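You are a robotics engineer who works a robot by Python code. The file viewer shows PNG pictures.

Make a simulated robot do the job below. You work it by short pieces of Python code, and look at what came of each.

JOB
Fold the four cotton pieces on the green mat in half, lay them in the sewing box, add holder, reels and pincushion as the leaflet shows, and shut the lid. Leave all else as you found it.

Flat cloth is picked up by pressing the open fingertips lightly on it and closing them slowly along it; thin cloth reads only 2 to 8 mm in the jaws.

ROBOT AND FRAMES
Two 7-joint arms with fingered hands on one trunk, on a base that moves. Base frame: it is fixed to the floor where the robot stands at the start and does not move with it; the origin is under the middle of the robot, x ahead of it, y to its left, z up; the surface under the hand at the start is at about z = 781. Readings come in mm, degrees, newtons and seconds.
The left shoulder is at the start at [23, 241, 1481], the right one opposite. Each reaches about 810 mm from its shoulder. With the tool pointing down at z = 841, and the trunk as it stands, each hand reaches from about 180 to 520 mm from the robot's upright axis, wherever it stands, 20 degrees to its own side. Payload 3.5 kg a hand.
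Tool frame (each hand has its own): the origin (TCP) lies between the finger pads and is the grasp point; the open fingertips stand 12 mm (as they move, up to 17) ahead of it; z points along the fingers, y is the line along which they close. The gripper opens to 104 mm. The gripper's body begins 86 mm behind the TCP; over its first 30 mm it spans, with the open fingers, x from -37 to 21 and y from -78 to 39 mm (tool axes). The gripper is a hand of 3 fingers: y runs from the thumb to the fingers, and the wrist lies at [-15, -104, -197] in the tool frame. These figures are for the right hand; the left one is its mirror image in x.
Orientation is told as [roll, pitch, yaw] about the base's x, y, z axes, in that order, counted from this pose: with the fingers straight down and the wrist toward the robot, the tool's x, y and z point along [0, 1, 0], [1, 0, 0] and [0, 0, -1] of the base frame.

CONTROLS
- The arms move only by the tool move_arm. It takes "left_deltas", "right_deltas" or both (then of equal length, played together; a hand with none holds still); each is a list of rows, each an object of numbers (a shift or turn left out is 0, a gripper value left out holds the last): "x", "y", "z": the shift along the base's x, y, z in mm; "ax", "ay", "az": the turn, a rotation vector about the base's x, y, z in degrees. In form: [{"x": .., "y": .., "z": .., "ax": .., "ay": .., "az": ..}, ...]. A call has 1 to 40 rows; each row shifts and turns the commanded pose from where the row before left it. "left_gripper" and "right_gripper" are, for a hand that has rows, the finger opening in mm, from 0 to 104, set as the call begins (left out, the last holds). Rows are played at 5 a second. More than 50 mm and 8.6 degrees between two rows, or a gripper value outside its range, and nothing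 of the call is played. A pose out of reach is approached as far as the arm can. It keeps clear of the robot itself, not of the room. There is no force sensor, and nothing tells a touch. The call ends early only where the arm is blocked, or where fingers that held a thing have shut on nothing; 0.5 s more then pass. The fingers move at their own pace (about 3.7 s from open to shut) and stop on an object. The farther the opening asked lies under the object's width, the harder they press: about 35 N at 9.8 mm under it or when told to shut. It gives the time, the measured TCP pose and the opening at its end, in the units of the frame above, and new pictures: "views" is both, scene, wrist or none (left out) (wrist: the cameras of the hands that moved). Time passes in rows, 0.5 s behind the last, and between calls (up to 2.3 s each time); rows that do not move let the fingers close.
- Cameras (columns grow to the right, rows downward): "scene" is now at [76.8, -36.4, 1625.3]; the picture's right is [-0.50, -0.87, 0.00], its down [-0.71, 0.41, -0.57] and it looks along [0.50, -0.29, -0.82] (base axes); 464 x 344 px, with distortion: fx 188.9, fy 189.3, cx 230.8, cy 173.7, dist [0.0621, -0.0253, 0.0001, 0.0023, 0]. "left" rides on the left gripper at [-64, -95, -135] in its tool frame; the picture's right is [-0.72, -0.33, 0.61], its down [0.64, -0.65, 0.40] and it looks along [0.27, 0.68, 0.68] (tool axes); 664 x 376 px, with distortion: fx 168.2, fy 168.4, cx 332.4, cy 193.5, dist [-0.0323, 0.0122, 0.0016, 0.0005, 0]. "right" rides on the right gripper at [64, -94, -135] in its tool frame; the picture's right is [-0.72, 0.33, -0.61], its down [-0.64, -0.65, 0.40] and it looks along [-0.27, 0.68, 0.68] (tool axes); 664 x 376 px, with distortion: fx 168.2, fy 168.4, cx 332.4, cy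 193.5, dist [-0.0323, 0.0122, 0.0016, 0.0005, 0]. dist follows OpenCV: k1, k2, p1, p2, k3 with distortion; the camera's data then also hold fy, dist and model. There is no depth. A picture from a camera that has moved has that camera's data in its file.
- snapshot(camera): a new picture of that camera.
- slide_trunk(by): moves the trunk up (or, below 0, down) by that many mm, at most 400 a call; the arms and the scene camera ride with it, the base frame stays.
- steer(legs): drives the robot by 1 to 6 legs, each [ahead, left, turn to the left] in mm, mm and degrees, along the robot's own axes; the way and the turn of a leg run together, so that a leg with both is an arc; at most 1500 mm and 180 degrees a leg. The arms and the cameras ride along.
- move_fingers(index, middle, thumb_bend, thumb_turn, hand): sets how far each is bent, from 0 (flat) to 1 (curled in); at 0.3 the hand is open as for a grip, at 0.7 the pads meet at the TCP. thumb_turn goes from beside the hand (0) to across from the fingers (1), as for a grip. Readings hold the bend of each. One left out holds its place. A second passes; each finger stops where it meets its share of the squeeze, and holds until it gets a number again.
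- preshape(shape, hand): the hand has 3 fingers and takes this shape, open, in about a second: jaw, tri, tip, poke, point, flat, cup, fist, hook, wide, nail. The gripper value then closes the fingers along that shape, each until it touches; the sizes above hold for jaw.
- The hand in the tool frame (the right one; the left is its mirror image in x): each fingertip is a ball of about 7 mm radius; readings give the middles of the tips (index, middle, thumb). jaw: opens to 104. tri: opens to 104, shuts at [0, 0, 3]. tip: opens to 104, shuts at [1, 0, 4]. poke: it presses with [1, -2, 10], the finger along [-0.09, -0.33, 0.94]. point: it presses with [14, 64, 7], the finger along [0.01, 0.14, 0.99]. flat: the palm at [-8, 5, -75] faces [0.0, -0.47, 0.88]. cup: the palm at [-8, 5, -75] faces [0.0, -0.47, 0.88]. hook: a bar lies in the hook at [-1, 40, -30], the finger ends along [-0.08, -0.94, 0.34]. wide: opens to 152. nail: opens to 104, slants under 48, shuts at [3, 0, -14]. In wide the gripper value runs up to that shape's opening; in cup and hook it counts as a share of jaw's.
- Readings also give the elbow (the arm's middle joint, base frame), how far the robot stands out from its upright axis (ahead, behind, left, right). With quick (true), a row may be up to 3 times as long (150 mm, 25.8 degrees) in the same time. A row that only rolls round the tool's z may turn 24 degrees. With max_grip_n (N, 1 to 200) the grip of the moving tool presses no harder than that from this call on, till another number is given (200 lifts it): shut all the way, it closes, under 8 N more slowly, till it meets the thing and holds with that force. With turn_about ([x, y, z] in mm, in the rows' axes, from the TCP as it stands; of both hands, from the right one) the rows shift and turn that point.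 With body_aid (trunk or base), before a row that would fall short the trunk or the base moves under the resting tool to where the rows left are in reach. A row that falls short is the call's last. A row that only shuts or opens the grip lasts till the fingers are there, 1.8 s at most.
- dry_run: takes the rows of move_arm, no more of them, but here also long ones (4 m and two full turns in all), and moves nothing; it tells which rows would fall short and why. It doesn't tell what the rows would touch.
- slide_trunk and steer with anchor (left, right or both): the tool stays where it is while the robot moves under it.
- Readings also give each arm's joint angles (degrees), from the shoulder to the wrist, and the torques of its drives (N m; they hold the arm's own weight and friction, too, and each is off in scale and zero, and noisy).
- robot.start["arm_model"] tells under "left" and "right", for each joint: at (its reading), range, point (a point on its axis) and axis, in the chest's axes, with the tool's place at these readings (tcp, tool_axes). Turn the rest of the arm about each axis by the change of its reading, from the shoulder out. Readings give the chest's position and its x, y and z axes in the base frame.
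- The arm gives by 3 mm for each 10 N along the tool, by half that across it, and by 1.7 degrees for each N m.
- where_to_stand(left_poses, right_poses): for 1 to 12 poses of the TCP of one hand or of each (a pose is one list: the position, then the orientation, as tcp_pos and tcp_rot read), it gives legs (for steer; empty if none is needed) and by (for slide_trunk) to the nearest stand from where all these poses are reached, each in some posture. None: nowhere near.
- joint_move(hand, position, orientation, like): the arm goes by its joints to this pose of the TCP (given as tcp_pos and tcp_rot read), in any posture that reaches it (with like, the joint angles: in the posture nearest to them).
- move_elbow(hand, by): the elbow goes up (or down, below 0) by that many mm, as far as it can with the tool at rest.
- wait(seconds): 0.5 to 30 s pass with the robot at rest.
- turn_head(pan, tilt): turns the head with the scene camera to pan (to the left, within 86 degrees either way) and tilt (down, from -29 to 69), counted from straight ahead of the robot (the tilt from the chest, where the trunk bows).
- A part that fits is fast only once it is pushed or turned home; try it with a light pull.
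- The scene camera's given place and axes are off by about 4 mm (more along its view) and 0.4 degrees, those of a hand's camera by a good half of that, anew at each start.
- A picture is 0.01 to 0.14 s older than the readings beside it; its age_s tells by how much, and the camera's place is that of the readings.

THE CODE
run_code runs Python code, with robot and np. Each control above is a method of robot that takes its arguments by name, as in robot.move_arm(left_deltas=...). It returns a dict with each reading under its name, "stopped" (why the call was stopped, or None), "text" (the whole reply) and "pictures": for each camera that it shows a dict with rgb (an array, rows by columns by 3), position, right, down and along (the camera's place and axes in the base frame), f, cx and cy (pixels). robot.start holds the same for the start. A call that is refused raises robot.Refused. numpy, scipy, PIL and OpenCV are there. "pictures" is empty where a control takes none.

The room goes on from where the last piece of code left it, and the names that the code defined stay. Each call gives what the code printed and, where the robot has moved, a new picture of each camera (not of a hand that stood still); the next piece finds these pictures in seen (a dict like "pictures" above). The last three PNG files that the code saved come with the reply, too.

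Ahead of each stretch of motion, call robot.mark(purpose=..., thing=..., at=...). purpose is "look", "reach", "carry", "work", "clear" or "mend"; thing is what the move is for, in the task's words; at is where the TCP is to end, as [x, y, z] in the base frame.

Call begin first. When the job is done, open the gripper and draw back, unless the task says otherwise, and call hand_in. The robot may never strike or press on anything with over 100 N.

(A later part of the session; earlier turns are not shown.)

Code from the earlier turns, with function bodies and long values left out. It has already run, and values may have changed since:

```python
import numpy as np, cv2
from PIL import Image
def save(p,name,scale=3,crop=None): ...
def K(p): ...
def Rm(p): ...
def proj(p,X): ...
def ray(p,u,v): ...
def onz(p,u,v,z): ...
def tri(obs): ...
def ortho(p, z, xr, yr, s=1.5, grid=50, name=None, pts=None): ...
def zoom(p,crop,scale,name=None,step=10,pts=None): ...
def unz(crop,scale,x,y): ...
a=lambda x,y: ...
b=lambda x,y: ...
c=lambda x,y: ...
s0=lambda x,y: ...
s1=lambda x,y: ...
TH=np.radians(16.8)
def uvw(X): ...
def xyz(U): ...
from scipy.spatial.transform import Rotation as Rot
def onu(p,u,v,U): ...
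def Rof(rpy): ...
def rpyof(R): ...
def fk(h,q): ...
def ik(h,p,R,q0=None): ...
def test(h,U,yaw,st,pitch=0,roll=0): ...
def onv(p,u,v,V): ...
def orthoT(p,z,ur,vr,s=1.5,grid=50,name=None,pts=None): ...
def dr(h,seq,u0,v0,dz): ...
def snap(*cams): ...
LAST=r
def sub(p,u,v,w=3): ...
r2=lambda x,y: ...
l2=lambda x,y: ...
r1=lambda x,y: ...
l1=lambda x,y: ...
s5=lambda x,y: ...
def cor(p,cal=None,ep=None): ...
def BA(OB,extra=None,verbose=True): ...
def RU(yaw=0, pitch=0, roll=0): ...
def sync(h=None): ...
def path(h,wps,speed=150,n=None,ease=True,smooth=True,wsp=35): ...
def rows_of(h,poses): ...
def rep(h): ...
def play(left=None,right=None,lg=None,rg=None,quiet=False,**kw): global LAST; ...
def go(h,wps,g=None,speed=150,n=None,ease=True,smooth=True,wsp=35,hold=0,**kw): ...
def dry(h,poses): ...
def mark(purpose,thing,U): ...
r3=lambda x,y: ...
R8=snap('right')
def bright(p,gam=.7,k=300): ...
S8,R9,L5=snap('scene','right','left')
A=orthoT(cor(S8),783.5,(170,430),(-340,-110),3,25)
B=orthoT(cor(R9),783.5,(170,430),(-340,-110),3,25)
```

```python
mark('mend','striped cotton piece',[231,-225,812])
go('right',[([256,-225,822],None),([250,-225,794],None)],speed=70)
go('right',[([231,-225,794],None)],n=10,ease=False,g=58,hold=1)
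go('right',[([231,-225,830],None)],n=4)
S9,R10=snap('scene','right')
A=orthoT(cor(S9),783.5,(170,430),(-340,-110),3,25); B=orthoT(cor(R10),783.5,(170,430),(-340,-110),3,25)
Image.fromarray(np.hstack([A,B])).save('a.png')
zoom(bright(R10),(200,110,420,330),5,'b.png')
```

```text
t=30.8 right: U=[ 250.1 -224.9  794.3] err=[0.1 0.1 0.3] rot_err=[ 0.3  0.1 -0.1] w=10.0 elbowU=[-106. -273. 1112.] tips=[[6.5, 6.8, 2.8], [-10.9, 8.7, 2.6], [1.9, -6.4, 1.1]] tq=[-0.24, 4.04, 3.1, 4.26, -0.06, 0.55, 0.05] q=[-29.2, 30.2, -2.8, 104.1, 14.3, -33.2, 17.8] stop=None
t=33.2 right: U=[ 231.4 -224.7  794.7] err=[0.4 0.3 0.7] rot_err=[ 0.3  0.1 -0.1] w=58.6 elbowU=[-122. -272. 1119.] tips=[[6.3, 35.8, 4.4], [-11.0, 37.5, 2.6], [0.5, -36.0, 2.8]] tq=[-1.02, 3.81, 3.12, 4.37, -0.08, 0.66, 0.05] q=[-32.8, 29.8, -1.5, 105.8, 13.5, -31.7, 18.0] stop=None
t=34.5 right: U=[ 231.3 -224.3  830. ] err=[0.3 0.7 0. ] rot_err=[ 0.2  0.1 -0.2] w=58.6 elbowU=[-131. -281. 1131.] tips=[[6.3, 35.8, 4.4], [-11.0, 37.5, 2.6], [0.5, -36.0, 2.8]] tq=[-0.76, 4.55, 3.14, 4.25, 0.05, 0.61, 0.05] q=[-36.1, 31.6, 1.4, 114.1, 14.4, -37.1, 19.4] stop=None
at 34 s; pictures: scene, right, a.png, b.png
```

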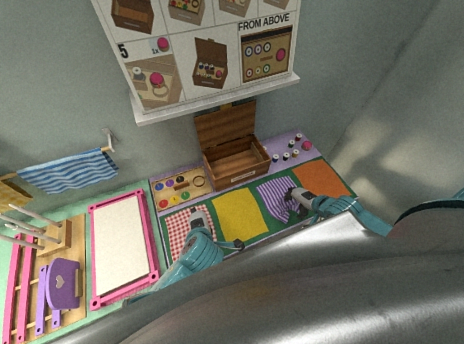

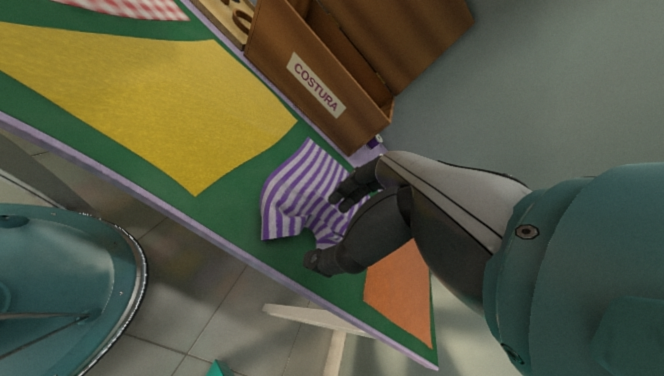

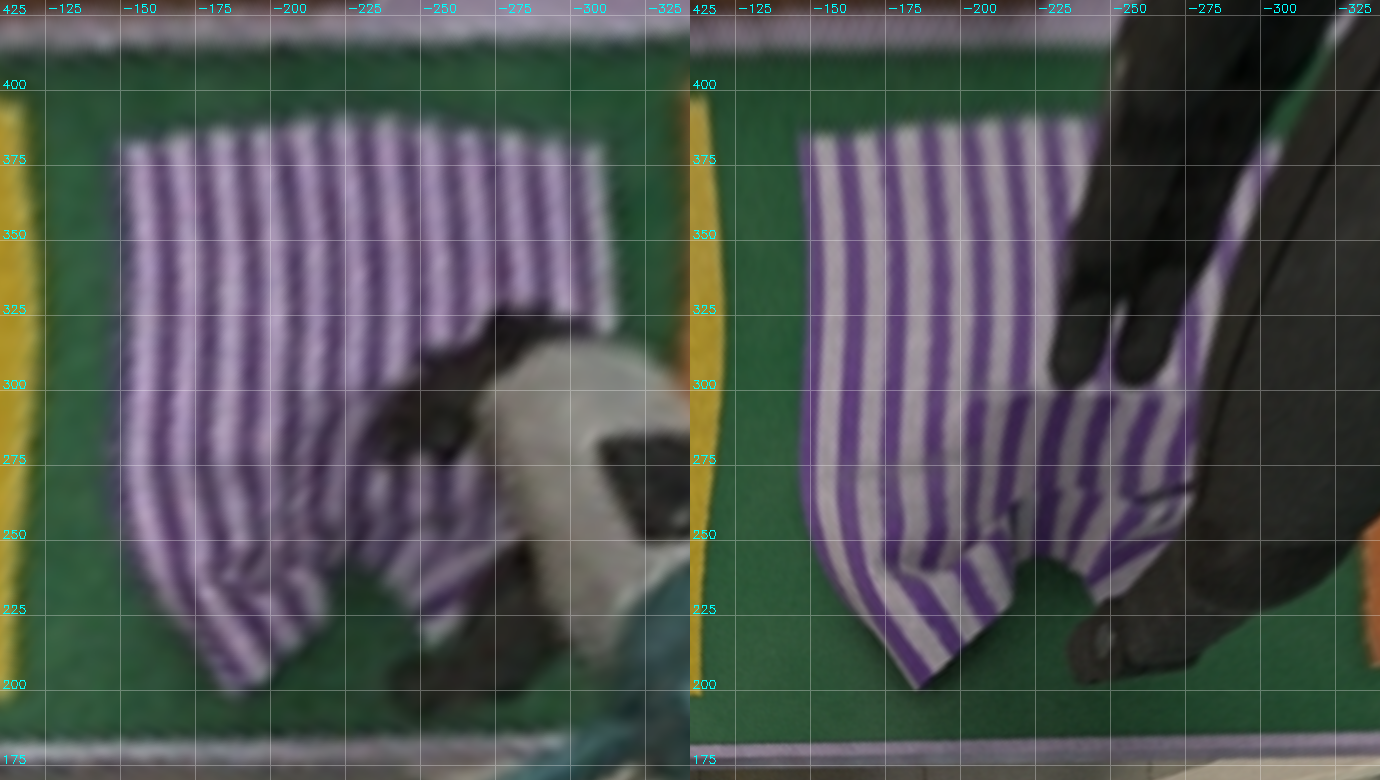

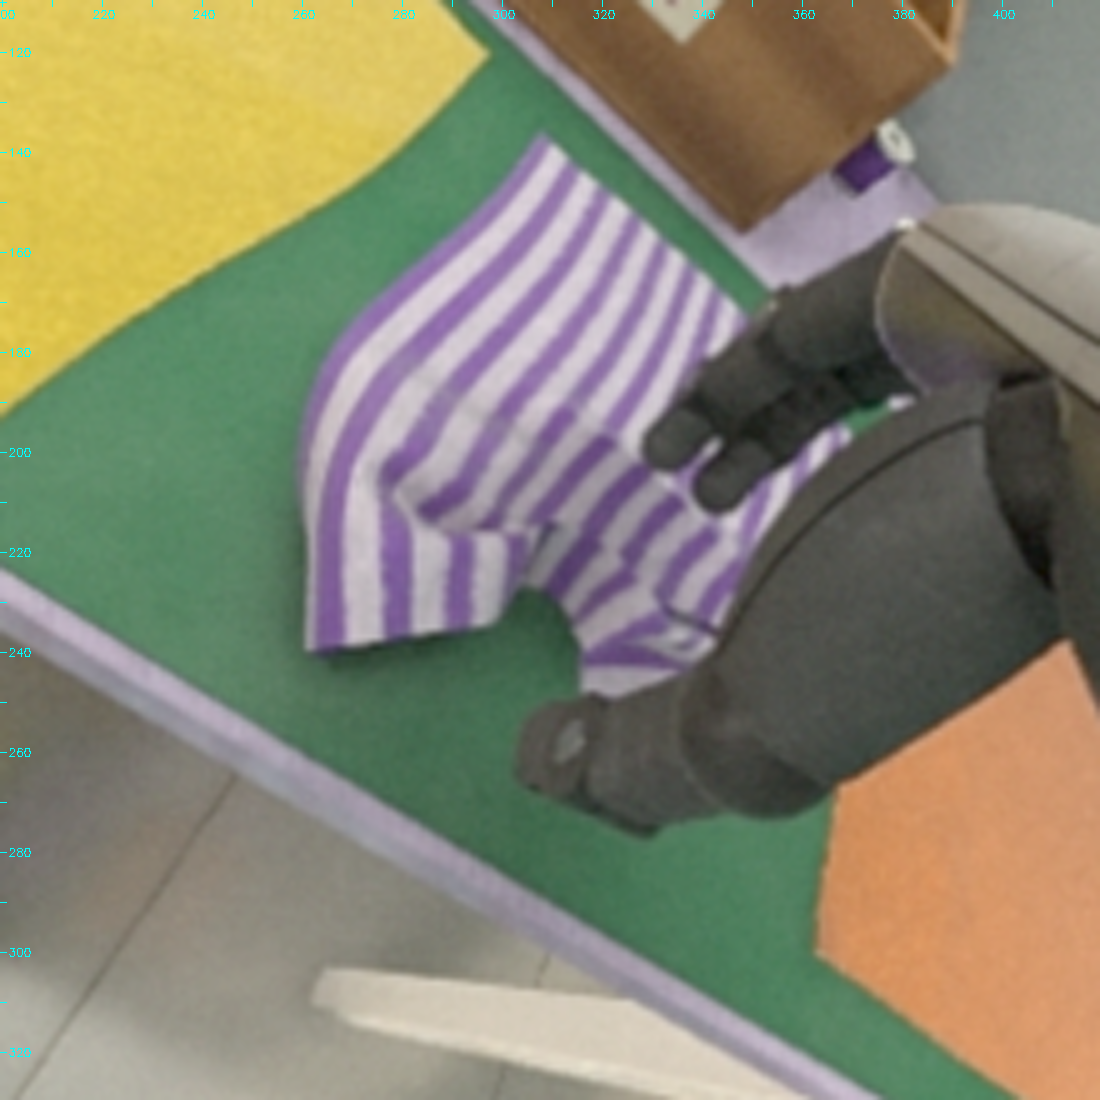

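```python
mark('mend','striped cotton piece',[250,-227,793.5])
go('right',[([262,-227,832],RU(pitch=1.5)),([278,-227,820],RU(pitch=1.5)),([278,-227,793.4],None)],g=42,speed=60)
R11=snap('right')
go('right',[([250,-227,793.4],None)],n=10,ease=False,g=98,hold=1)
R12=snap('right')
Image.fromarray(np.hstack([zoom(bright(R11),(200,110,420,330),4),zoom(bright(R12),(200,110,420,330),4)])).save('a.png')
```

```text
t=36.7 right: U=[ 278.7 -226.4  795.1] err=[0.7 0.6 1.7] rot_err=[-0.1  0.2 -0.1] w=43.4 elbowU=[ -84. -272. 1102.] tips=[[6.4, 28.5, 4.4], [-11.1, 27.8, 3.4], [0.4, -29.4, 2.9]] tq=[-0.12, 4.74, 2.52, 3.34, -0.06, 0.32, 0.0] q=[-24.0, 30.2, -4.1, 101.2, 14.9, -34.2, 17.1] stop=None
t=38.9 right: U=[ 250.2 -226.1  793.6] err=[0.2 0.9 0.2] rot_err=[-0.1  0.1 -0.1] w=95.3 elbowU=[-109. -270. 1111.] tips=[[5.9, 52.7, 4.6], [-11.5, 55.1, 4.1], [0.0, -56.0, 1.7]] tq=[-0.25, 3.9, 3.17, 4.39, -0.07, 0.65, 0.05] q=[-29.5, 29.5, -2.3, 103.8, 13.5, -31.9, 17.5] stop=None
at 39 s; pictures: scene, right, a.png
```

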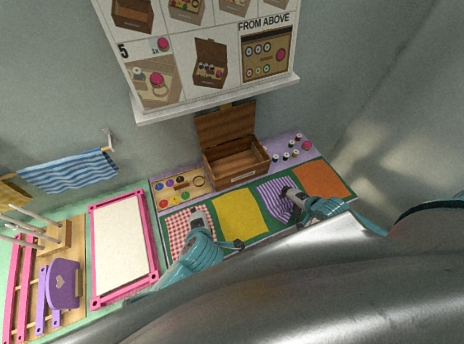

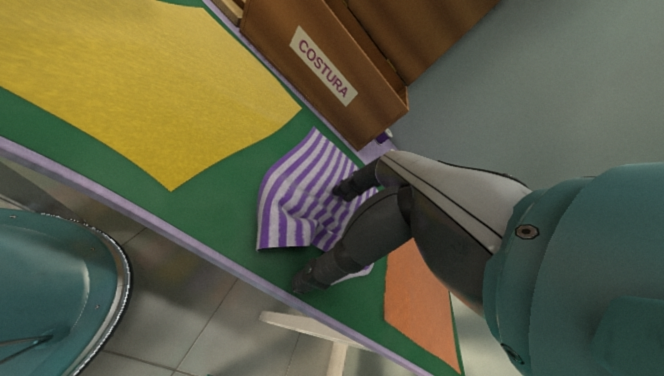

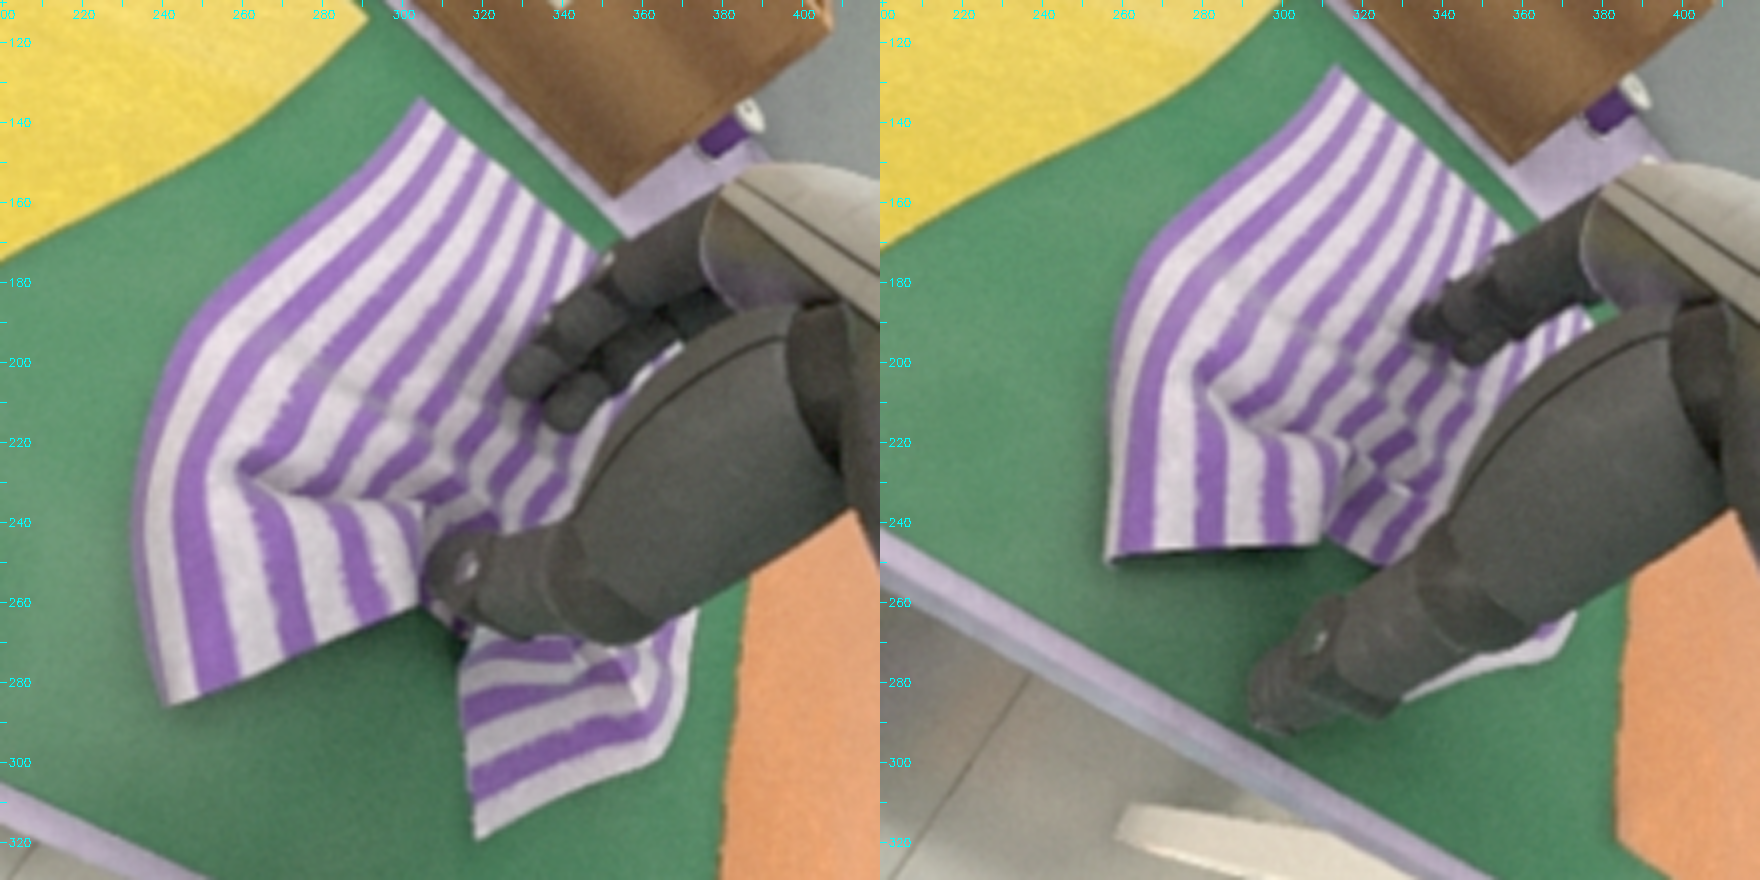

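```python
def stance_now():
    x,y,hd=LAST["robot x, y, heading"]; U=uvw([x,y,0]); return U[0],U[1],hd-np.degrees(TH)
def equiv(U,R,st,dz):
    u0,v0,h0=stance_now(); u1,v1,h1=st
    Rz=Rot.from_euler('z',h0-h1,degrees=True).as_matrix()
    Ue=Rz@(np.array(U,float)-[u1,v1,0])+[u0,v0,-dz]
    return xyz(Ue),Rz@R
def pair(u,v,z,sep=124,yaw=18,pitch=0,roll=0):
    Rp=Rot.from_rotvec(xyz([0,-pitch,0]),degrees=True).as_matrix()
    return ([u,v+sep/2,z],Rp@RU(-yaw,0,-roll)),([u,v-sep/2,z],Rp@RU(yaw,0,roll))
def dry2(seq,st=None,dz=0):
    st=st or stance_now()
    Ls=[equiv(*a_[0],st,dz) for a_ in seq]; Rs=[equiv(*a_[1],st,dz) for a_ in seq]
    t=robot.dry_run(left_deltas=rows_of('left',Ls),right_deltas=rows_of('right',Rs))['text']
    return [l for l in t.split('\n') if 'fingertips' not in l]
print(stance_now())
stC=(-10,100,-20)
for yaw in (10,18,25,35):
    print(yaw,dry2([pair(300,-33,850,yaw=yaw),pair(300,-33,794,yaw=yaw)],stC,-100))
```

```text
(np.float64(-30.894877878558038), np.float64(117.02425612183563), np.float64(0.09999999999999787))
10 ['every row is in reach']
18 ['every row is in reach']
25 ['every row is in reach']
35 ['every row is in reach']
at 39 s; pictures: scene
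```

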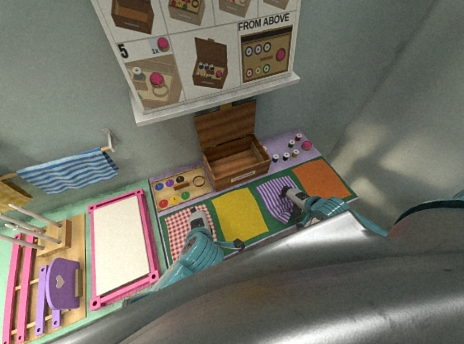

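```python
for sep,yaw in ((124,0),(80,0),(40,0),(100,22)):
    print(sep,yaw,dry2([pair(300,-33,850,sep=sep,yaw=yaw)],stC,-100))
for st,dz in ((stC,-100),((-10,100,-15),-100),((0,80,-15),-110)):
  print(st,dz)
  for nm,vc in (('yellow',-33),('checked',160),('striped',-226)):
    print(nm,dry2([pair(300,vc,850,yaw=22),pair(300,vc,794,yaw=22),pair(280,vc,900,yaw=22),pair(370,vc,800,yaw=22),pair(380,-104,980,yaw=22),pair(470,-104,900,yaw=22),pair(525,-104,800,yaw=22)],st,dz))
zoom(S8,(270,170,340,230),14,'a.png',pts=[R9['position']])
```

```text
124 0 ['every row is in reach']
80 0 ['right hand would fall short: row 1 (row 1: the arm would meet the other arm; short by 13.0 mm and 1.0 degrees; another posture of the arm reaches the last pose; with body_aid the robot looks for a place from which the rows are in reach)']
40 0 ["left hand would fall short: row 1 (row 1: the arm would meet the robot's body; short by 20.0 mm and 4.0 degrees; another posture of the arm reaches the last pose; with body_aid the robot looks for a place from which the rows are in reach)", 'right hand would fall short: row 1 (row 1: the arm would meet the other arm; short by 78.0 mm and 5.0 degrees; the last pose is in reach with the trunk moved by -50.0 mm; with body_aid the robot looks for a place from which the rows are in reach)']
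100 22 ['every row is in reach']
(-10, 100, -20) -100
yellow ["left hand would fall short: row 3 (row 3: the arm would meet the robot's body; short by 39.0 mm and 0.0 degrees; another posture of the arm reaches the last pose; with body_aid the robot looks for a place from which the rows are in reach)"]
checked ["left hand would fall short: row 1, 3, 4 (row 1: the arm would meet the robot's body; short by 214.0 mm and 2.0 degrees; another posture of the arm reaches the last pose; with body_aid the robot looks for a place from which the rows are in reach)", 'right hand would fall short: row 1, 3 (row 1: the arm would meet the other arm; short by 125.0 mm and 11.0 degrees; another posture of the arm reaches the last pose; with body_aid the robot looks for a place from which the rows are in reach)']
striped ['every row is in reach']
(-10, 100, -15) -100
yellow ["left hand would fall short: row 3 (row 3: the arm would meet the robot's body; short by 40.0 mm and 0.0 degrees; another posture of the arm reaches the last pose; with body_aid the robot looks for a place from which the rows are in reach)"]
checked ['left hand would fall short: row 3 (row 3: joint 4 at its end (1 is at the shoulder); short by 49.0 mm and 0.0 degrees; another posture of the arm reaches the last pose; with body_aid the robot looks for a place from which the rows are in reach)', "right hand would fall short: row 3 (row 3: the arm would meet the robot's body; short by 24.0 mm and 0.0 degrees; another posture of the arm reaches the last pose; with body_aid the robot looks for a place from which the rows are in reach)"]
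striped ['every row is in reach']
(0, 80, -15) -110
yellow ["left hand would fall short: row 1, 3 (row 1: the arm would meet the robot's body; short by 53.0 mm and 4.0 degrees; another posture of the arm reaches the last pose; with body_aid the robot looks for a place from which the rows are in reach)"]
checked ["left hand would fall short: row 1, 3, 4 (row 1: the arm would meet the robot's body; short by 211.0 mm and 7.0 degrees; another posture of the arm reaches the last pose; with body_aid the robot looks for a place from which the rows are in reach)", "right hand would fall short: row 1, 3 (row 1: the arm would meet the robot's body; short by 123.0 mm and 9.0 degrees; another posture of the arm reaches the last pose; with body_aid the robot looks for a place from which the rows are in reach)"]
striped ['every row is in reach']
at 39 s; pictures: scene, a.png
```

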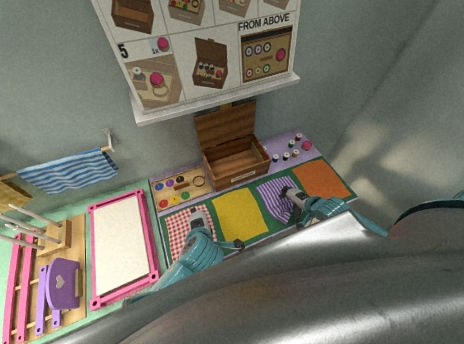

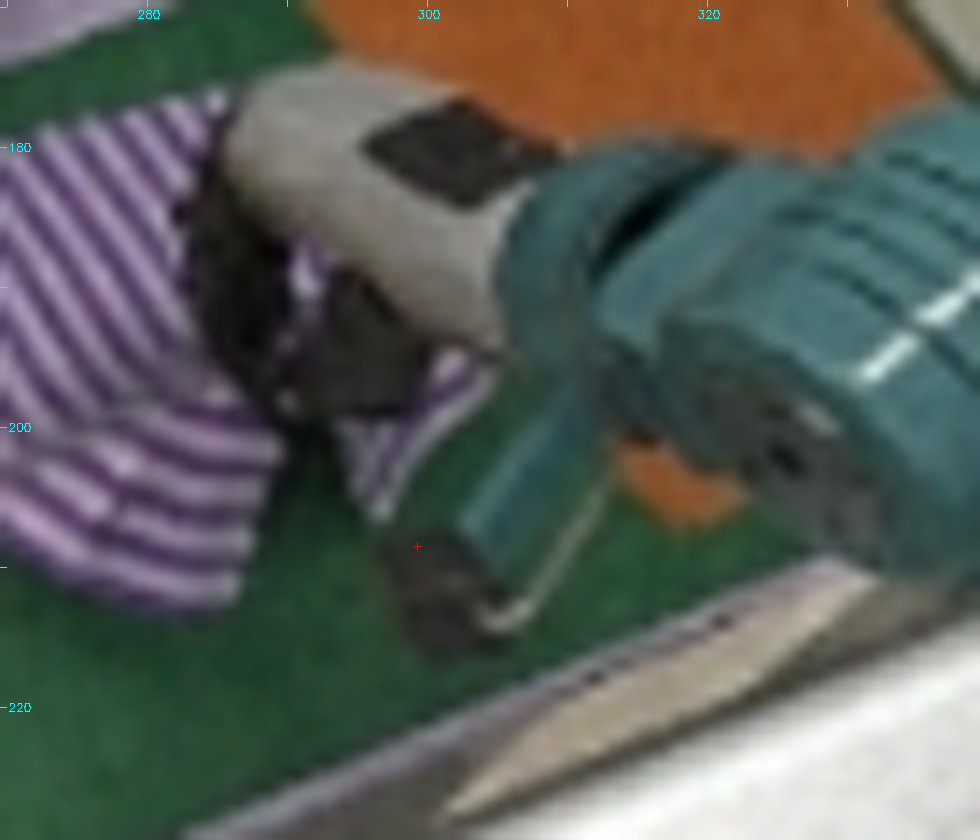

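```python
import itertools,re,time
def seq(vc): return [pair(330,vc*0.5+10,850,yaw=22),pair(300,vc,830,yaw=22),pair(300,vc,794,yaw=22),pair(305,vc,880,yaw=22),pair(365,vc,810,yaw=22),pair(380,(vc-104)/2,930,yaw=22),pair(410,-104,965,yaw=22),pair(470,-104,900,yaw=22),pair(517,-104,800,yaw=22)]
def short(ls):
    if 'every row' in ls[0]: return 'OK'
    return ' '.join(l[0].upper()+re.search(r'short: row ([\d, ]+)',l).group(1).strip()+'('+re.search(r'short by ([\d.]+)',l).group(1)+')' for l in ls if 'short' in l)
t0=time.time()
for u0,v0,hd,dz in itertools.product((-50,-20,10),(50,90),(-10,-20),(-40,-80,-120)):
    print((u0,v0,hd,dz),[short(dry2(seq(vc),(u0,v0,hd),dz)) for vc in (-33,160,-226)])
    if time.time()-t0>200: break
```

```text
(-50, 50, -10, -40) ['OK', 'OK', 'OK']
(-50, 50, -10, -80) ['OK', 'OK', 'OK']
(-50, 50, -10, -120) ['OK', 'OK', 'OK']
(-50, 50, -20, -40) ['R9(34.0)', 'R9(34.0)', 'R9(34.0)']
(-50, 50, -20, -80) ['R9(11.0)', 'R9(11.0)', 'R9(11.0)']
(-50, 50, -20, -120) ['OK', 'L4(30.0)', 'OK']
(-50, 90, -10, -40) ['L9(17.0)', 'L9(17.0)', 'L2, 3, 4, 5, 9(11.0)']
(-50, 90, -10, -80) ['OK', 'OK', 'L3, 5(12.0)']
(-50, 90, -10, -120) ['OK', 'OK', 'OK']
(-50, 90, -20, -40) ['R9(38.0)', 'R9(38.0)', 'R9(38.0)']
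(-50, 90, -20, -80) ['R9(15.0)', 'R9(17.0)', 'R9(16.0)']
(-50, 90, -20, -120) ['OK', 'L4(28.0)', 'OK']
(-20, 50, -10, -40) ['OK', 'OK', 'OK']
(-20, 50, -10, -80) ['OK', 'OK', 'OK']
(-20, 50, -10, -120) ['OK', 'L4(22.0)', 'OK']
(-20, 50, -20, -40) ['R9(3.0)', 'OK', 'OK']
(-20, 50, -20, -80) ['OK', 'L4(10.0)', 'OK']
(-20, 50, -20, -120) ['OK', 'L2, 4(40.0)', 'OK']
(-20, 90, -10, -40) ['OK', 'OK', 'L2, 3, 4, 5(11.0)']
(-20, 90, -10, -80) ['OK', 'OK', 'L3(12.0)']
(-20, 90, -10, -120) ['OK', 'L4(15.0)', 'OK']
(-20, 90, -20, -40) ['R9(8.0)', 'R9(8.0)', 'R9(8.0)']
(-20, 90, -20, -80) ['OK', 'L4(8.0)', 'OK']
(-20, 90, -20, -120) ['OK', 'L4(50.0)', 'OK']
(10, 50, -10, -40) ['OK', 'OK', 'OK']
(10, 50, -10, -80) ['OK', 'L4(5.0) R4(8.0)', 'OK']
(10, 50, -10, -120) ['L2, 4(4.0)', 'L4(46.0) R2, 4(14.0)', 'OK']
(10, 50, -20, -40) ['OK', 'OK', 'OK']
(10, 50, -20, -80) ['L4(9.0)', 'L4(25.0) R4(26.0)', 'OK']
(10, 50, -20, -120) ['L2, 4(8.0)', 'L1, 2, 4, 5, 6(203.0) R1, 2, 4(119.0)', 'OK']
(10, 90, -10, -40) ['OK', 'OK', 'L2, 3, 4, 5(22.0)']
(10, 90, -10, -80) ['L4(11.0)', 'OK', 'L3(24.0)']
(10, 90, -10, -120) ['L2, 4(8.0)', 'L4(40.0) R4(34.0)', 'OK']
(10, 90, -20, -40) ['OK', 'OK', 'OK']
(10, 90, -20, -80) ['L4(12.0)', 'L4(23.0)', 'OK']
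(10, 90, -20, -120) ['L2, 4(10.0)', 'L1, 2, 4, 5(164.0) R1, 4(70.0)', 'OK']
at 39 s; pictures: scene
```

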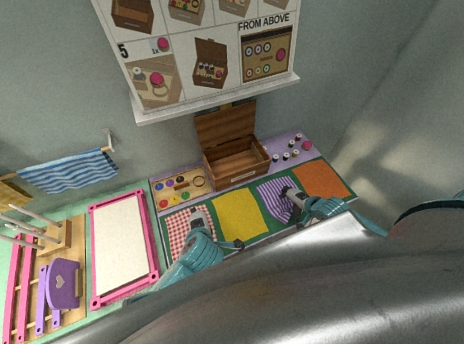

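```python
sync('left')
def go2(seq,g=None,speed=150,n=None,ease=True,hold=0,wsp=35,pre=None,**kw):
    wl=[a_[0] for a_ in seq]; wr=[a_[1] for a_ in seq]
    if pre: wl=pre.get('left',[])+wl; wr=pre.get('right',[])+wr
    if n is None: n=max(len(path('left',wl,speed,None,ease,wsp=wsp)),len(path('right',wr,speed,None,ease,wsp=wsp)))
    Ls=path('left',wl,speed,n,ease,wsp=wsp); Rs=path('right',wr,speed,n,ease,wsp=wsp)
    Ls+=[Ls[-1]]*hold; Rs+=[Rs[-1]]*hold
    if kw.pop('dry',False):
        t=robot.dry_run(left_deltas=rows_of('left',Ls),right_deltas=rows_of('right',Rs))['text']
        return len(Ls),[l for l in t.split('\n') if 'fingertips' not in l]
    return play(left=Ls,right=Rs,lg=g,rg=g,**kw)
mark('reach','yellow cotton piece',[299,-98.5,794])
pre={'right':[([252,-222,830],RU(2,1))]}
sq=[pair(299,-36.5,850,yaw=22)]
d_=go2(sq,pre=pre,dry=True); print(d_)
if 'every row' in d_[1][0]:
    go2(sq,g=52,pre=pre,speed=120)
    def leg_to(u1,v1,h1):
        x,y,hd=LAST["robot x, y, heading"]; t=xyz([u1,v1,0])[:2]-[x,y]; turn=h1+np.degrees(TH)-hd
        a_=np.radians(hd+turn/2); return [float(t[0]*np.cos(a_)+t[1]*np.sin(a_)),float(-t[0]*np.sin(a_)+t[1]*np.cos(a_)),float(turn)]
    lg=leg_to(-20,70,-14); print(lg)
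    LAST=robot.steer(legs=[lg],anchor='both'); print(LAST['stopped']); rep('left'); rep('right')
    LAST=robot.slide_trunk(by=-60,anchor='both'); print(LAST['text'])
    print(stance_now())
```

```text
(8, ['every row is in reach'])
t=41.1 left: U=[298.9  25.1 850.2] err=[-0.1 -0.4  0.2] rot_err=[ 0.3 -0.1 -0.1] w=51.2 elbowU=[  87.  330. 1060.] tips=[[-6.6, 33.3, 4.1], [11.2, 32.7, 4.1], [0.1, -33.8, 4.1]] tq=[5.19, -4.97, 1.36, 5.6, -0.34, 0.43, 0.08] q=[16.3, -0.6, -65.9, 87.0, -14.5, -67.2, 48.3] stop=None
t=41.1 right: U=[299.4 -97.7 849.7] err=[ 0.4  0.8 -0.3] rot_err=[-0.2 -0.2 -0.2] w=51.4 elbowU=[ -40. -274. 1091.] tips=[[6.0, 32.6, 4.0], [-10.3, 33.2, 4.6], [-0.6, -33.6, 3.2]] tq=[2.77, 3.06, 2.78, 4.51, 0.02, 0.63, 0.04] q=[-13.5, 32.0, -20.0, 113.9, 16.8, -49.7, 9.4] stop=None
[16.50490619012197, -45.36041335190809, -14.099999999999998]
None
t=43.7 left: U=[300.   27.1 850.1] err=[1.  1.6 0.1] rot_err=[-0.  -0.1  0.1] w=51.2 elbowU=[ 129.  348. 1056.] tips=[[-6.6, 33.3, 4.1], [11.2, 32.7, 4.1], [0.1, -33.8, 4.1]] tq=[4.38, -2.41, 1.53, 4.88, -0.46, 0.35, 0.05] q=[8.1, 16.7, -59.7, 105.7, -17.0, -72.1, 56.8] stop=None
t=43.7 right: U=[300.  -96.1 850.2] err=[1.  2.4 0.2] rot_err=[-0.   0.1  0.2] w=51.4 elbowU=[ -49. -258. 1059.] tips=[[6.0, 32.6, 4.0], [-10.3, 33.2, 4.6], [-0.6, -33.6, 3.2]] tq=[4.65, -0.17, 2.1, 5.25, 0.01, 0.53, 0.04] q=[0.5, 19.7, -34.9, 106.6, 13.5, -56.4, 2.5] stop=None
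time: 45.3
left_tcp_pos: [279.6, 112.1, 850.6]
left_tcp_rot: [0.0, -0.2, -5.1]
left_width: 51.2
left_shape: jaw
left_bend: [0.5, 0.5, 0.51, 1.0]
left_fingertips: [[-6.6, 33.3, 4.1], [11.2, 32.7, 4.1], [0.1, -33.8, 4.1]]
left_joint angles: [9.8, 16.8, -58.8, 118.3, -15.7, -83.8, 52.3]
left_joint torques: [4.03, -2.21, 1.51, 4.62, -0.47, 0.48, 0.09]
left_elbow: [34.0, 372.0, 996.0]
right_tcp_pos: [315.2, -5.9, 850.8]
right_tcp_rot: [-0.1, 0.0, 38.9]
right_width: 51.4
right_shape: jaw
right_bend: [0.5, 0.5, 0.5, 1.0]
right_fingertips: [[6.0, 32.6, 4.0], [-10.3, 33.2, 4.6], [-0.6, -33.6, 3.2]]
right_joint angles: [1.9, 20.9, -33.4, 119.7, 13.8, -68.5, 4.6]
right_joint torques: [4.18, -0.07, 2.02, 4.77, 0.04, 0.68, 0.01]
right_elbow: [38.0, -267.0, 1001.0]
trunk travel left (down, up): [-384.0, 370.0]
robot x, y, heading: [-38.7, 66.1, 3.0]
stands out: [420.0, 240.0, 370.0, 400.0]
chest position: [-14.3, 64.3, 1290.2]
chest axes: [[0.996, 0.0551, -0.0699], [-0.0553, 0.9985, 0.0], [0.0698, 0.0039, 0.9976]]
head pan, tilt: [-21.9, 57.9]
(np.float64(-17.943262776461435), np.float64(74.4643493286207), np.float64(-13.8))
at 45 s; pictures: scene, right, left
```

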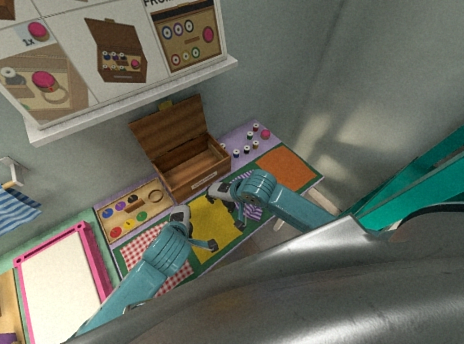

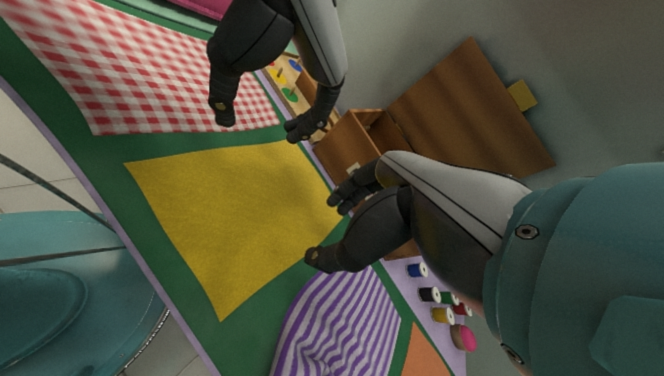

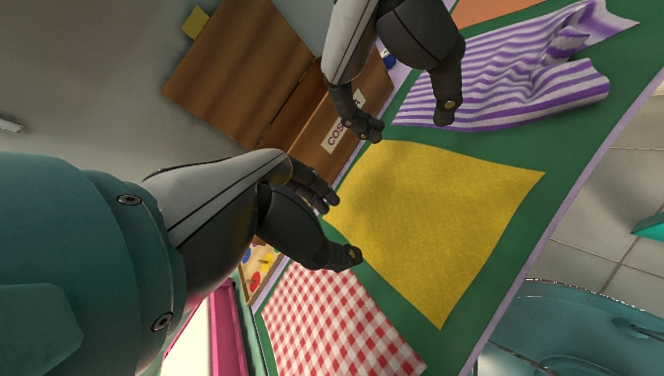

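```python
sync()
S10,L6,R13=snap('scene','left','right')
A=orthoT(cor(L6),783.5,(170,430),(-330,80),2.2,25); B=orthoT(cor(R13),783.5,(170,430),(-330,80),2.2,25)
Image.fromarray(np.vstack([A,B])).save('a.png')
zoom(L6,(380,0,664,160),5,'b.png')
for p,qs in ((L6,[(441,330),(545,173),(322,217)]),(R13,[(123,163),(220,321)])):
    for q in qs:
        o=sub(p,*q); print(uvw(onz(cor(p),o[1],o[2],783.5)).round(1))
```

```text
[198.4  49.5 783.5]
[ 197.6 -113.5  783.5]
[398.   45.9 783.5]
[200.3  49.7 783.5]
[ 198.5 -113.4  783.5]
at 45 s; pictures: a.png, b.png
```

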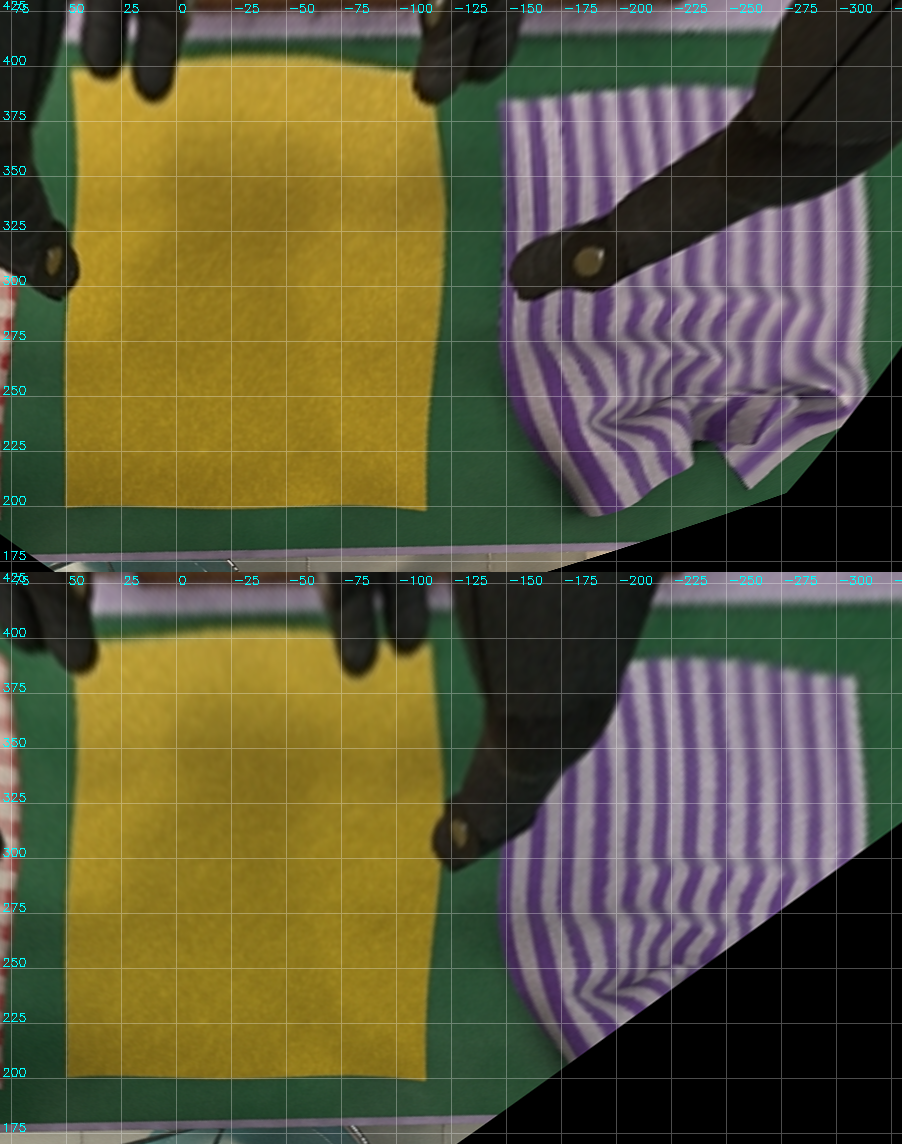

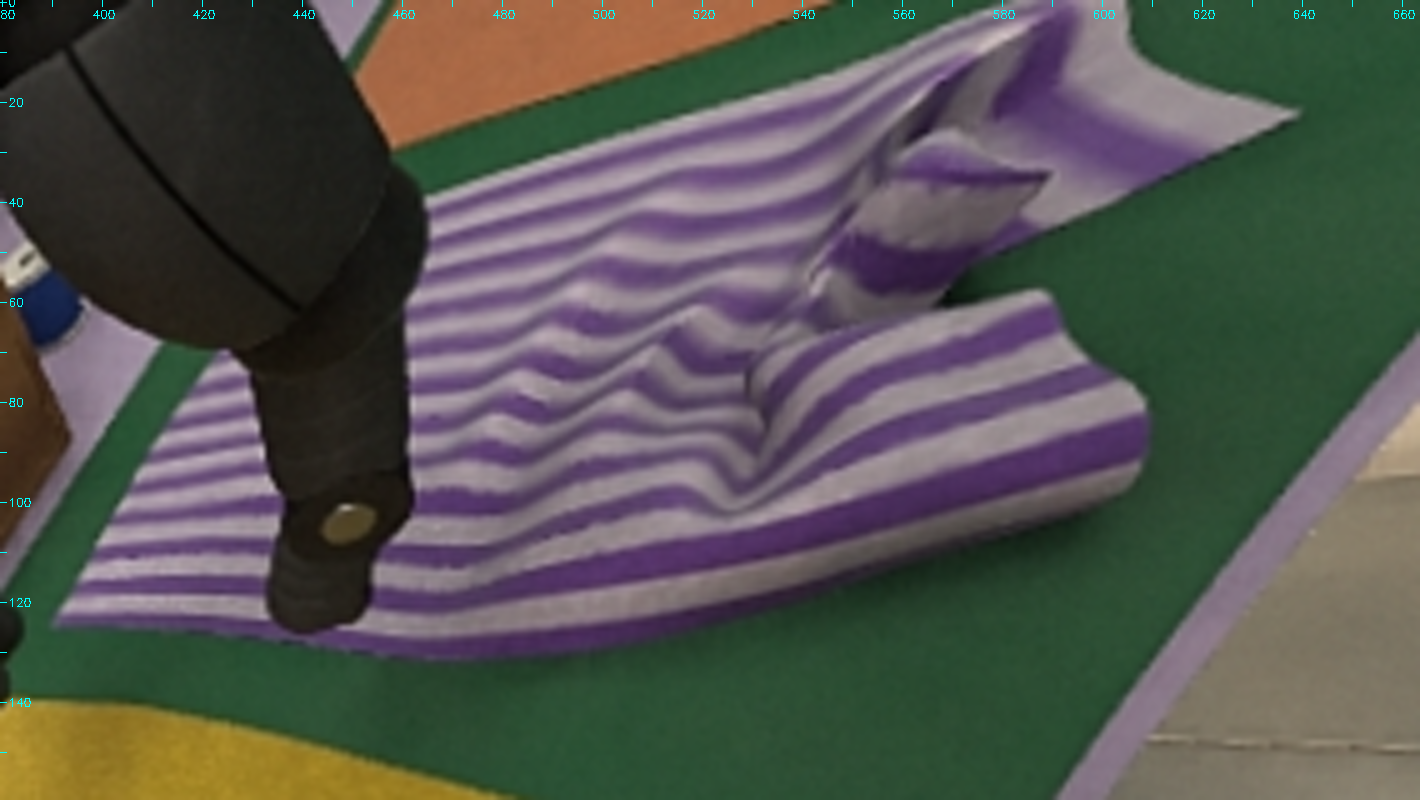

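```python
go2([pair(298.7,-35.5,815,yaw=22,pitch=0.5),pair(298.7,-35.5,793.4,yaw=22,pitch=0.5)],speed=60)
```

```text
t=46.7 left: U=[298.6  26.3 794.4] err=[-0.1 -0.2  1. ] rot_err=[-0.   0.4  0.1] w=51.4 elbowU=[129. 348. 994.] tips=[[-6.6, 33.3, 4.1], [11.2, 32.7, 4.1], [0.1, -33.8, 4.1]] tq=[3.61, -1.69, 1.27, 4.3, -0.15, 0.19, 0.03] q=[7.7, 16.7, -59.4, 107.9, -18.5, -73.1, 56.2] stop=None
t=46.7 right: U=[298.4 -97.2 794.3] err=[-0.3  0.3  0.9] rot_err=[0.1 0.1 0.1] w=51.5 elbowU=[ -50. -261. 1000.] tips=[[6.0, 32.6, 4.0], [-10.3, 33.2, 4.6], [-0.6, -33.6, 3.2]] tq=[3.3, 0.04, 1.27, 3.66, 0.08, 0.18, 0.03] q=[-0.2, 20.4, -34.5, 109.4, 12.3, -56.6, 2.9] stop=None
at 47 s; pictures: scene, right, left
```

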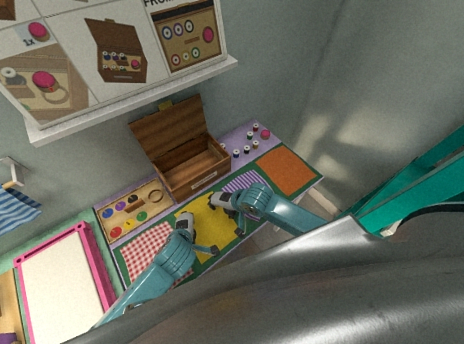

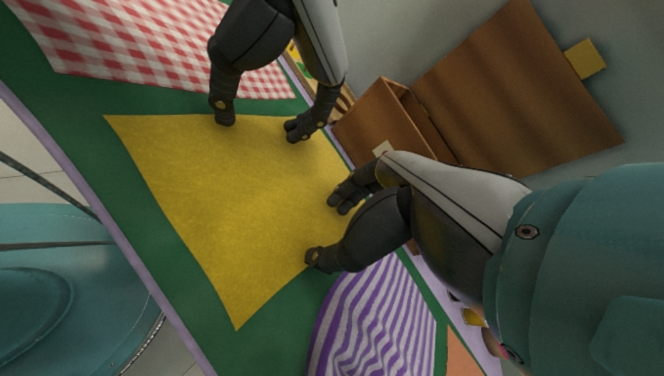

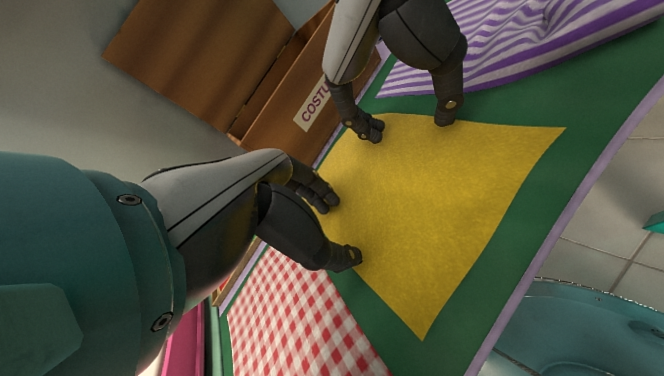

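```python
go2([pair(298.7,-35.5,792.9,yaw=22,pitch=0.5)],n=8,ease=False,g=0,hold=4,max_grip_n=7)
def both(name='a.png'):
    l,r_=snap('left','right')
    Image.fromarray(np.hstack([zoom(bright(r_),(90,60,400,350),3),zoom(bright(l),(270,60,580,350),3)])).save(name); return l,r_
L7,R14=both()
```

```text
t=51.9 left: U=[299.   26.  794.7] err=[ 0.3 -0.5  1.8] rot_err=[-0.1 -0.   0.1] w=0.0 elbowU=[128. 348. 994.] tips=[[-5.8, 9.5, 4.2], [11.3, 1.4, 4.4], [-1.1, -3.0, 2.2]] tq=[1.29, -0.79, 0.0, 3.13, 0.33, -0.1, 0.05] q=[7.6, 16.7, -59.5, 107.9, -19.0, -72.9, 56.3] stop=None
t=51.9 right: U=[297.9 -97.3 794.1] err=[-0.8  0.2  1.2] rot_err=[-0.   0.3  0.2] w=0.0 elbowU=[ -50. -261.  999.] tips=[[6.0, -3.5, 2.0], [-10.3, -4.0, 3.3], [0.2, -14.3, 2.7]] tq=[4.04, -0.13, 1.81, 3.65, -0.13, 0.94, 0.03] q=[-0.1, 20.3, -34.6, 109.4, 12.4, -56.9, 2.9] stop=None
at 52 s; pictures: scene, right, left, a.png
```

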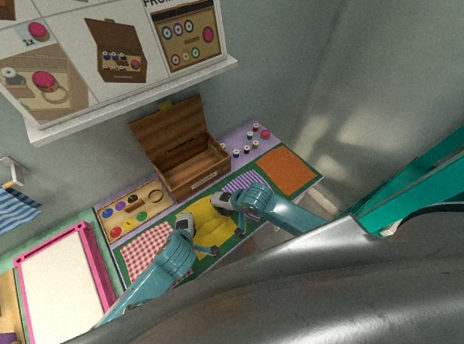

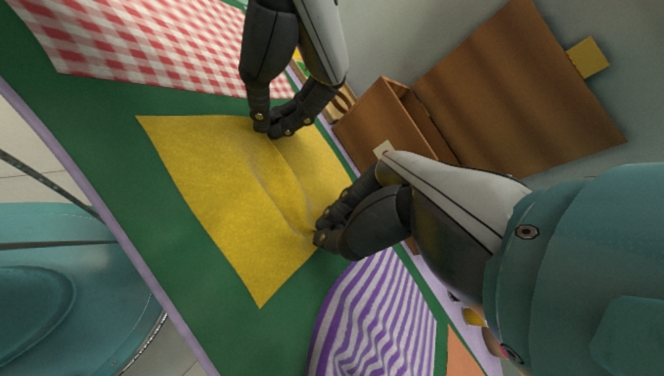

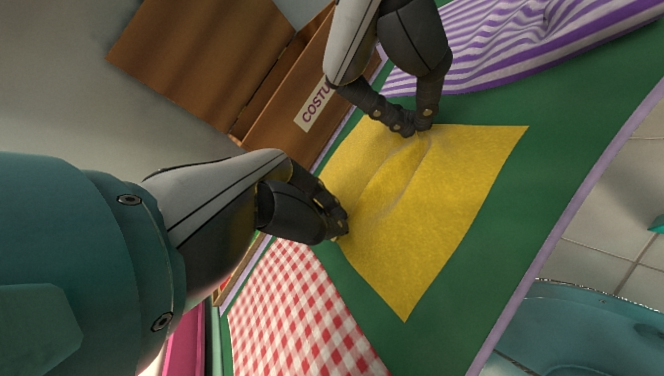

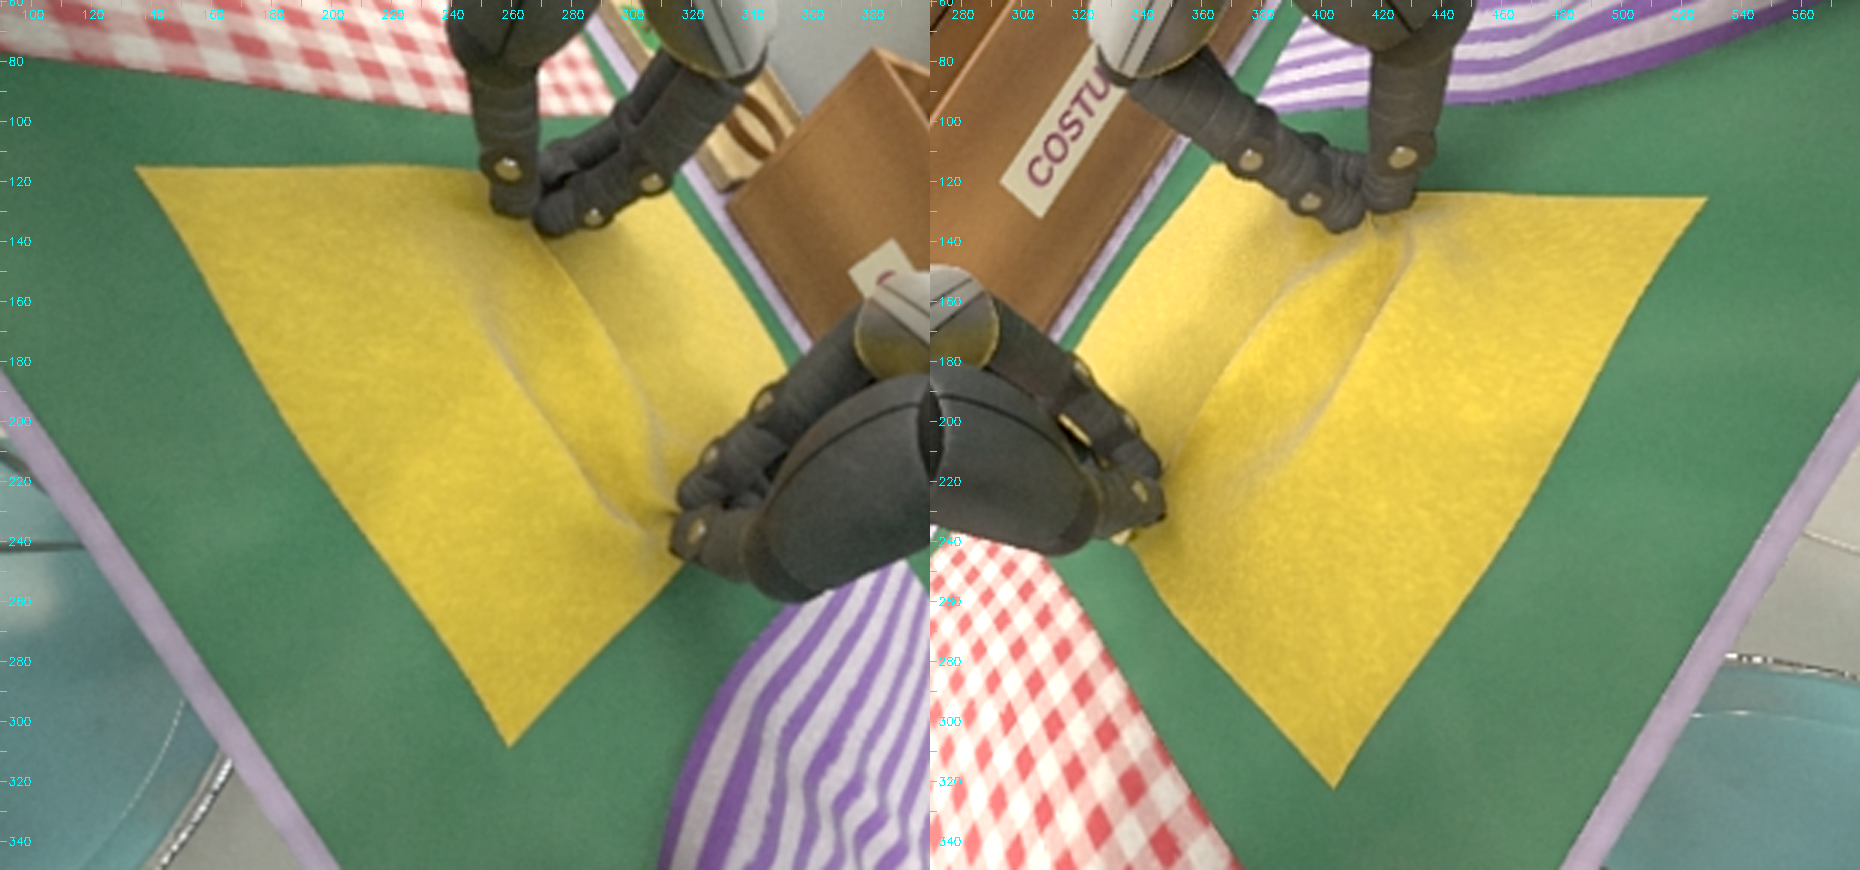

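```python
Image.fromarray(np.hstack([zoom(bright(R14),(220,90,320,190),8),zoom(bright(L7),(370,90,470,190),8)])).save('a.png')
A=orthoT(cor(L7),783.5,(170,430),(-150,80),3,25); B=orthoT(cor(R14),783.5,(170,430),(-150,80),3,25)
Image.fromarray(np.hstack([A,B])).save('b.png')
print(LAST['text'])
```

```text
time: 51.9
left_tcp_pos: [278.7, 111.3, 794.7]
left_tcp_rot: [0.1, -0.5, -5.1]
left_width: 0.0
left_shape: jaw
left_bend: [0.69, 0.71, 0.7, 1.0]
left_fingertips: [[-5.8, 9.5, 4.2], [11.3, 1.4, 4.4], [-1.1, -3.0, 2.2]]
left_joint angles: [7.6, 16.7, -59.5, 107.9, -19.0, -72.9, 56.3]
left_joint torques: [1.29, -0.79, 0.0, 3.13, 0.33, -0.1, 0.05]
left_elbow: [22.0, 370.0, 994.0]
right_tcp_pos: [313.3, -7.0, 794.1]
right_tcp_rot: [-0.1, -0.2, 39.0]
right_width: 0.0
right_shape: jaw
right_bend: [0.72, 0.73, 0.64, 1.0]
right_fingertips: [[6.0, -3.5, 2.0], [-10.3, -4.0, 3.3], [0.2, -14.3, 2.7]]
right_joint angles: [-0.1, 20.3, -34.6, 109.4, 12.4, -56.9, 2.9]
right_joint torques: [4.04, -0.13, 1.81, 3.65, -0.13, 0.94, 0.03]
right_elbow: [27.0, -264.0, 999.0]
left joints allow a turn about the tool's z of: [260.0, -40.0]
right joints allow a turn about the tool's z of: [30.0, -220.0]
trunk travel left (down, up): [-384.0, 370.0]
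robot x, y, heading: [-38.7, 66.1, 3.0]
stands out: [400.0, 240.0, 370.0, 400.0]
chest position: [-14.9, 64.1, 1290.2]
chest axes: [[0.9961, 0.0551, -0.0693], [-0.0553, 0.9985, 0.0001], [0.0692, 0.0037, 0.9976]]
head pan, tilt: [-21.9, 57.9]
at 52 s; pictures: a.png, b.png
```

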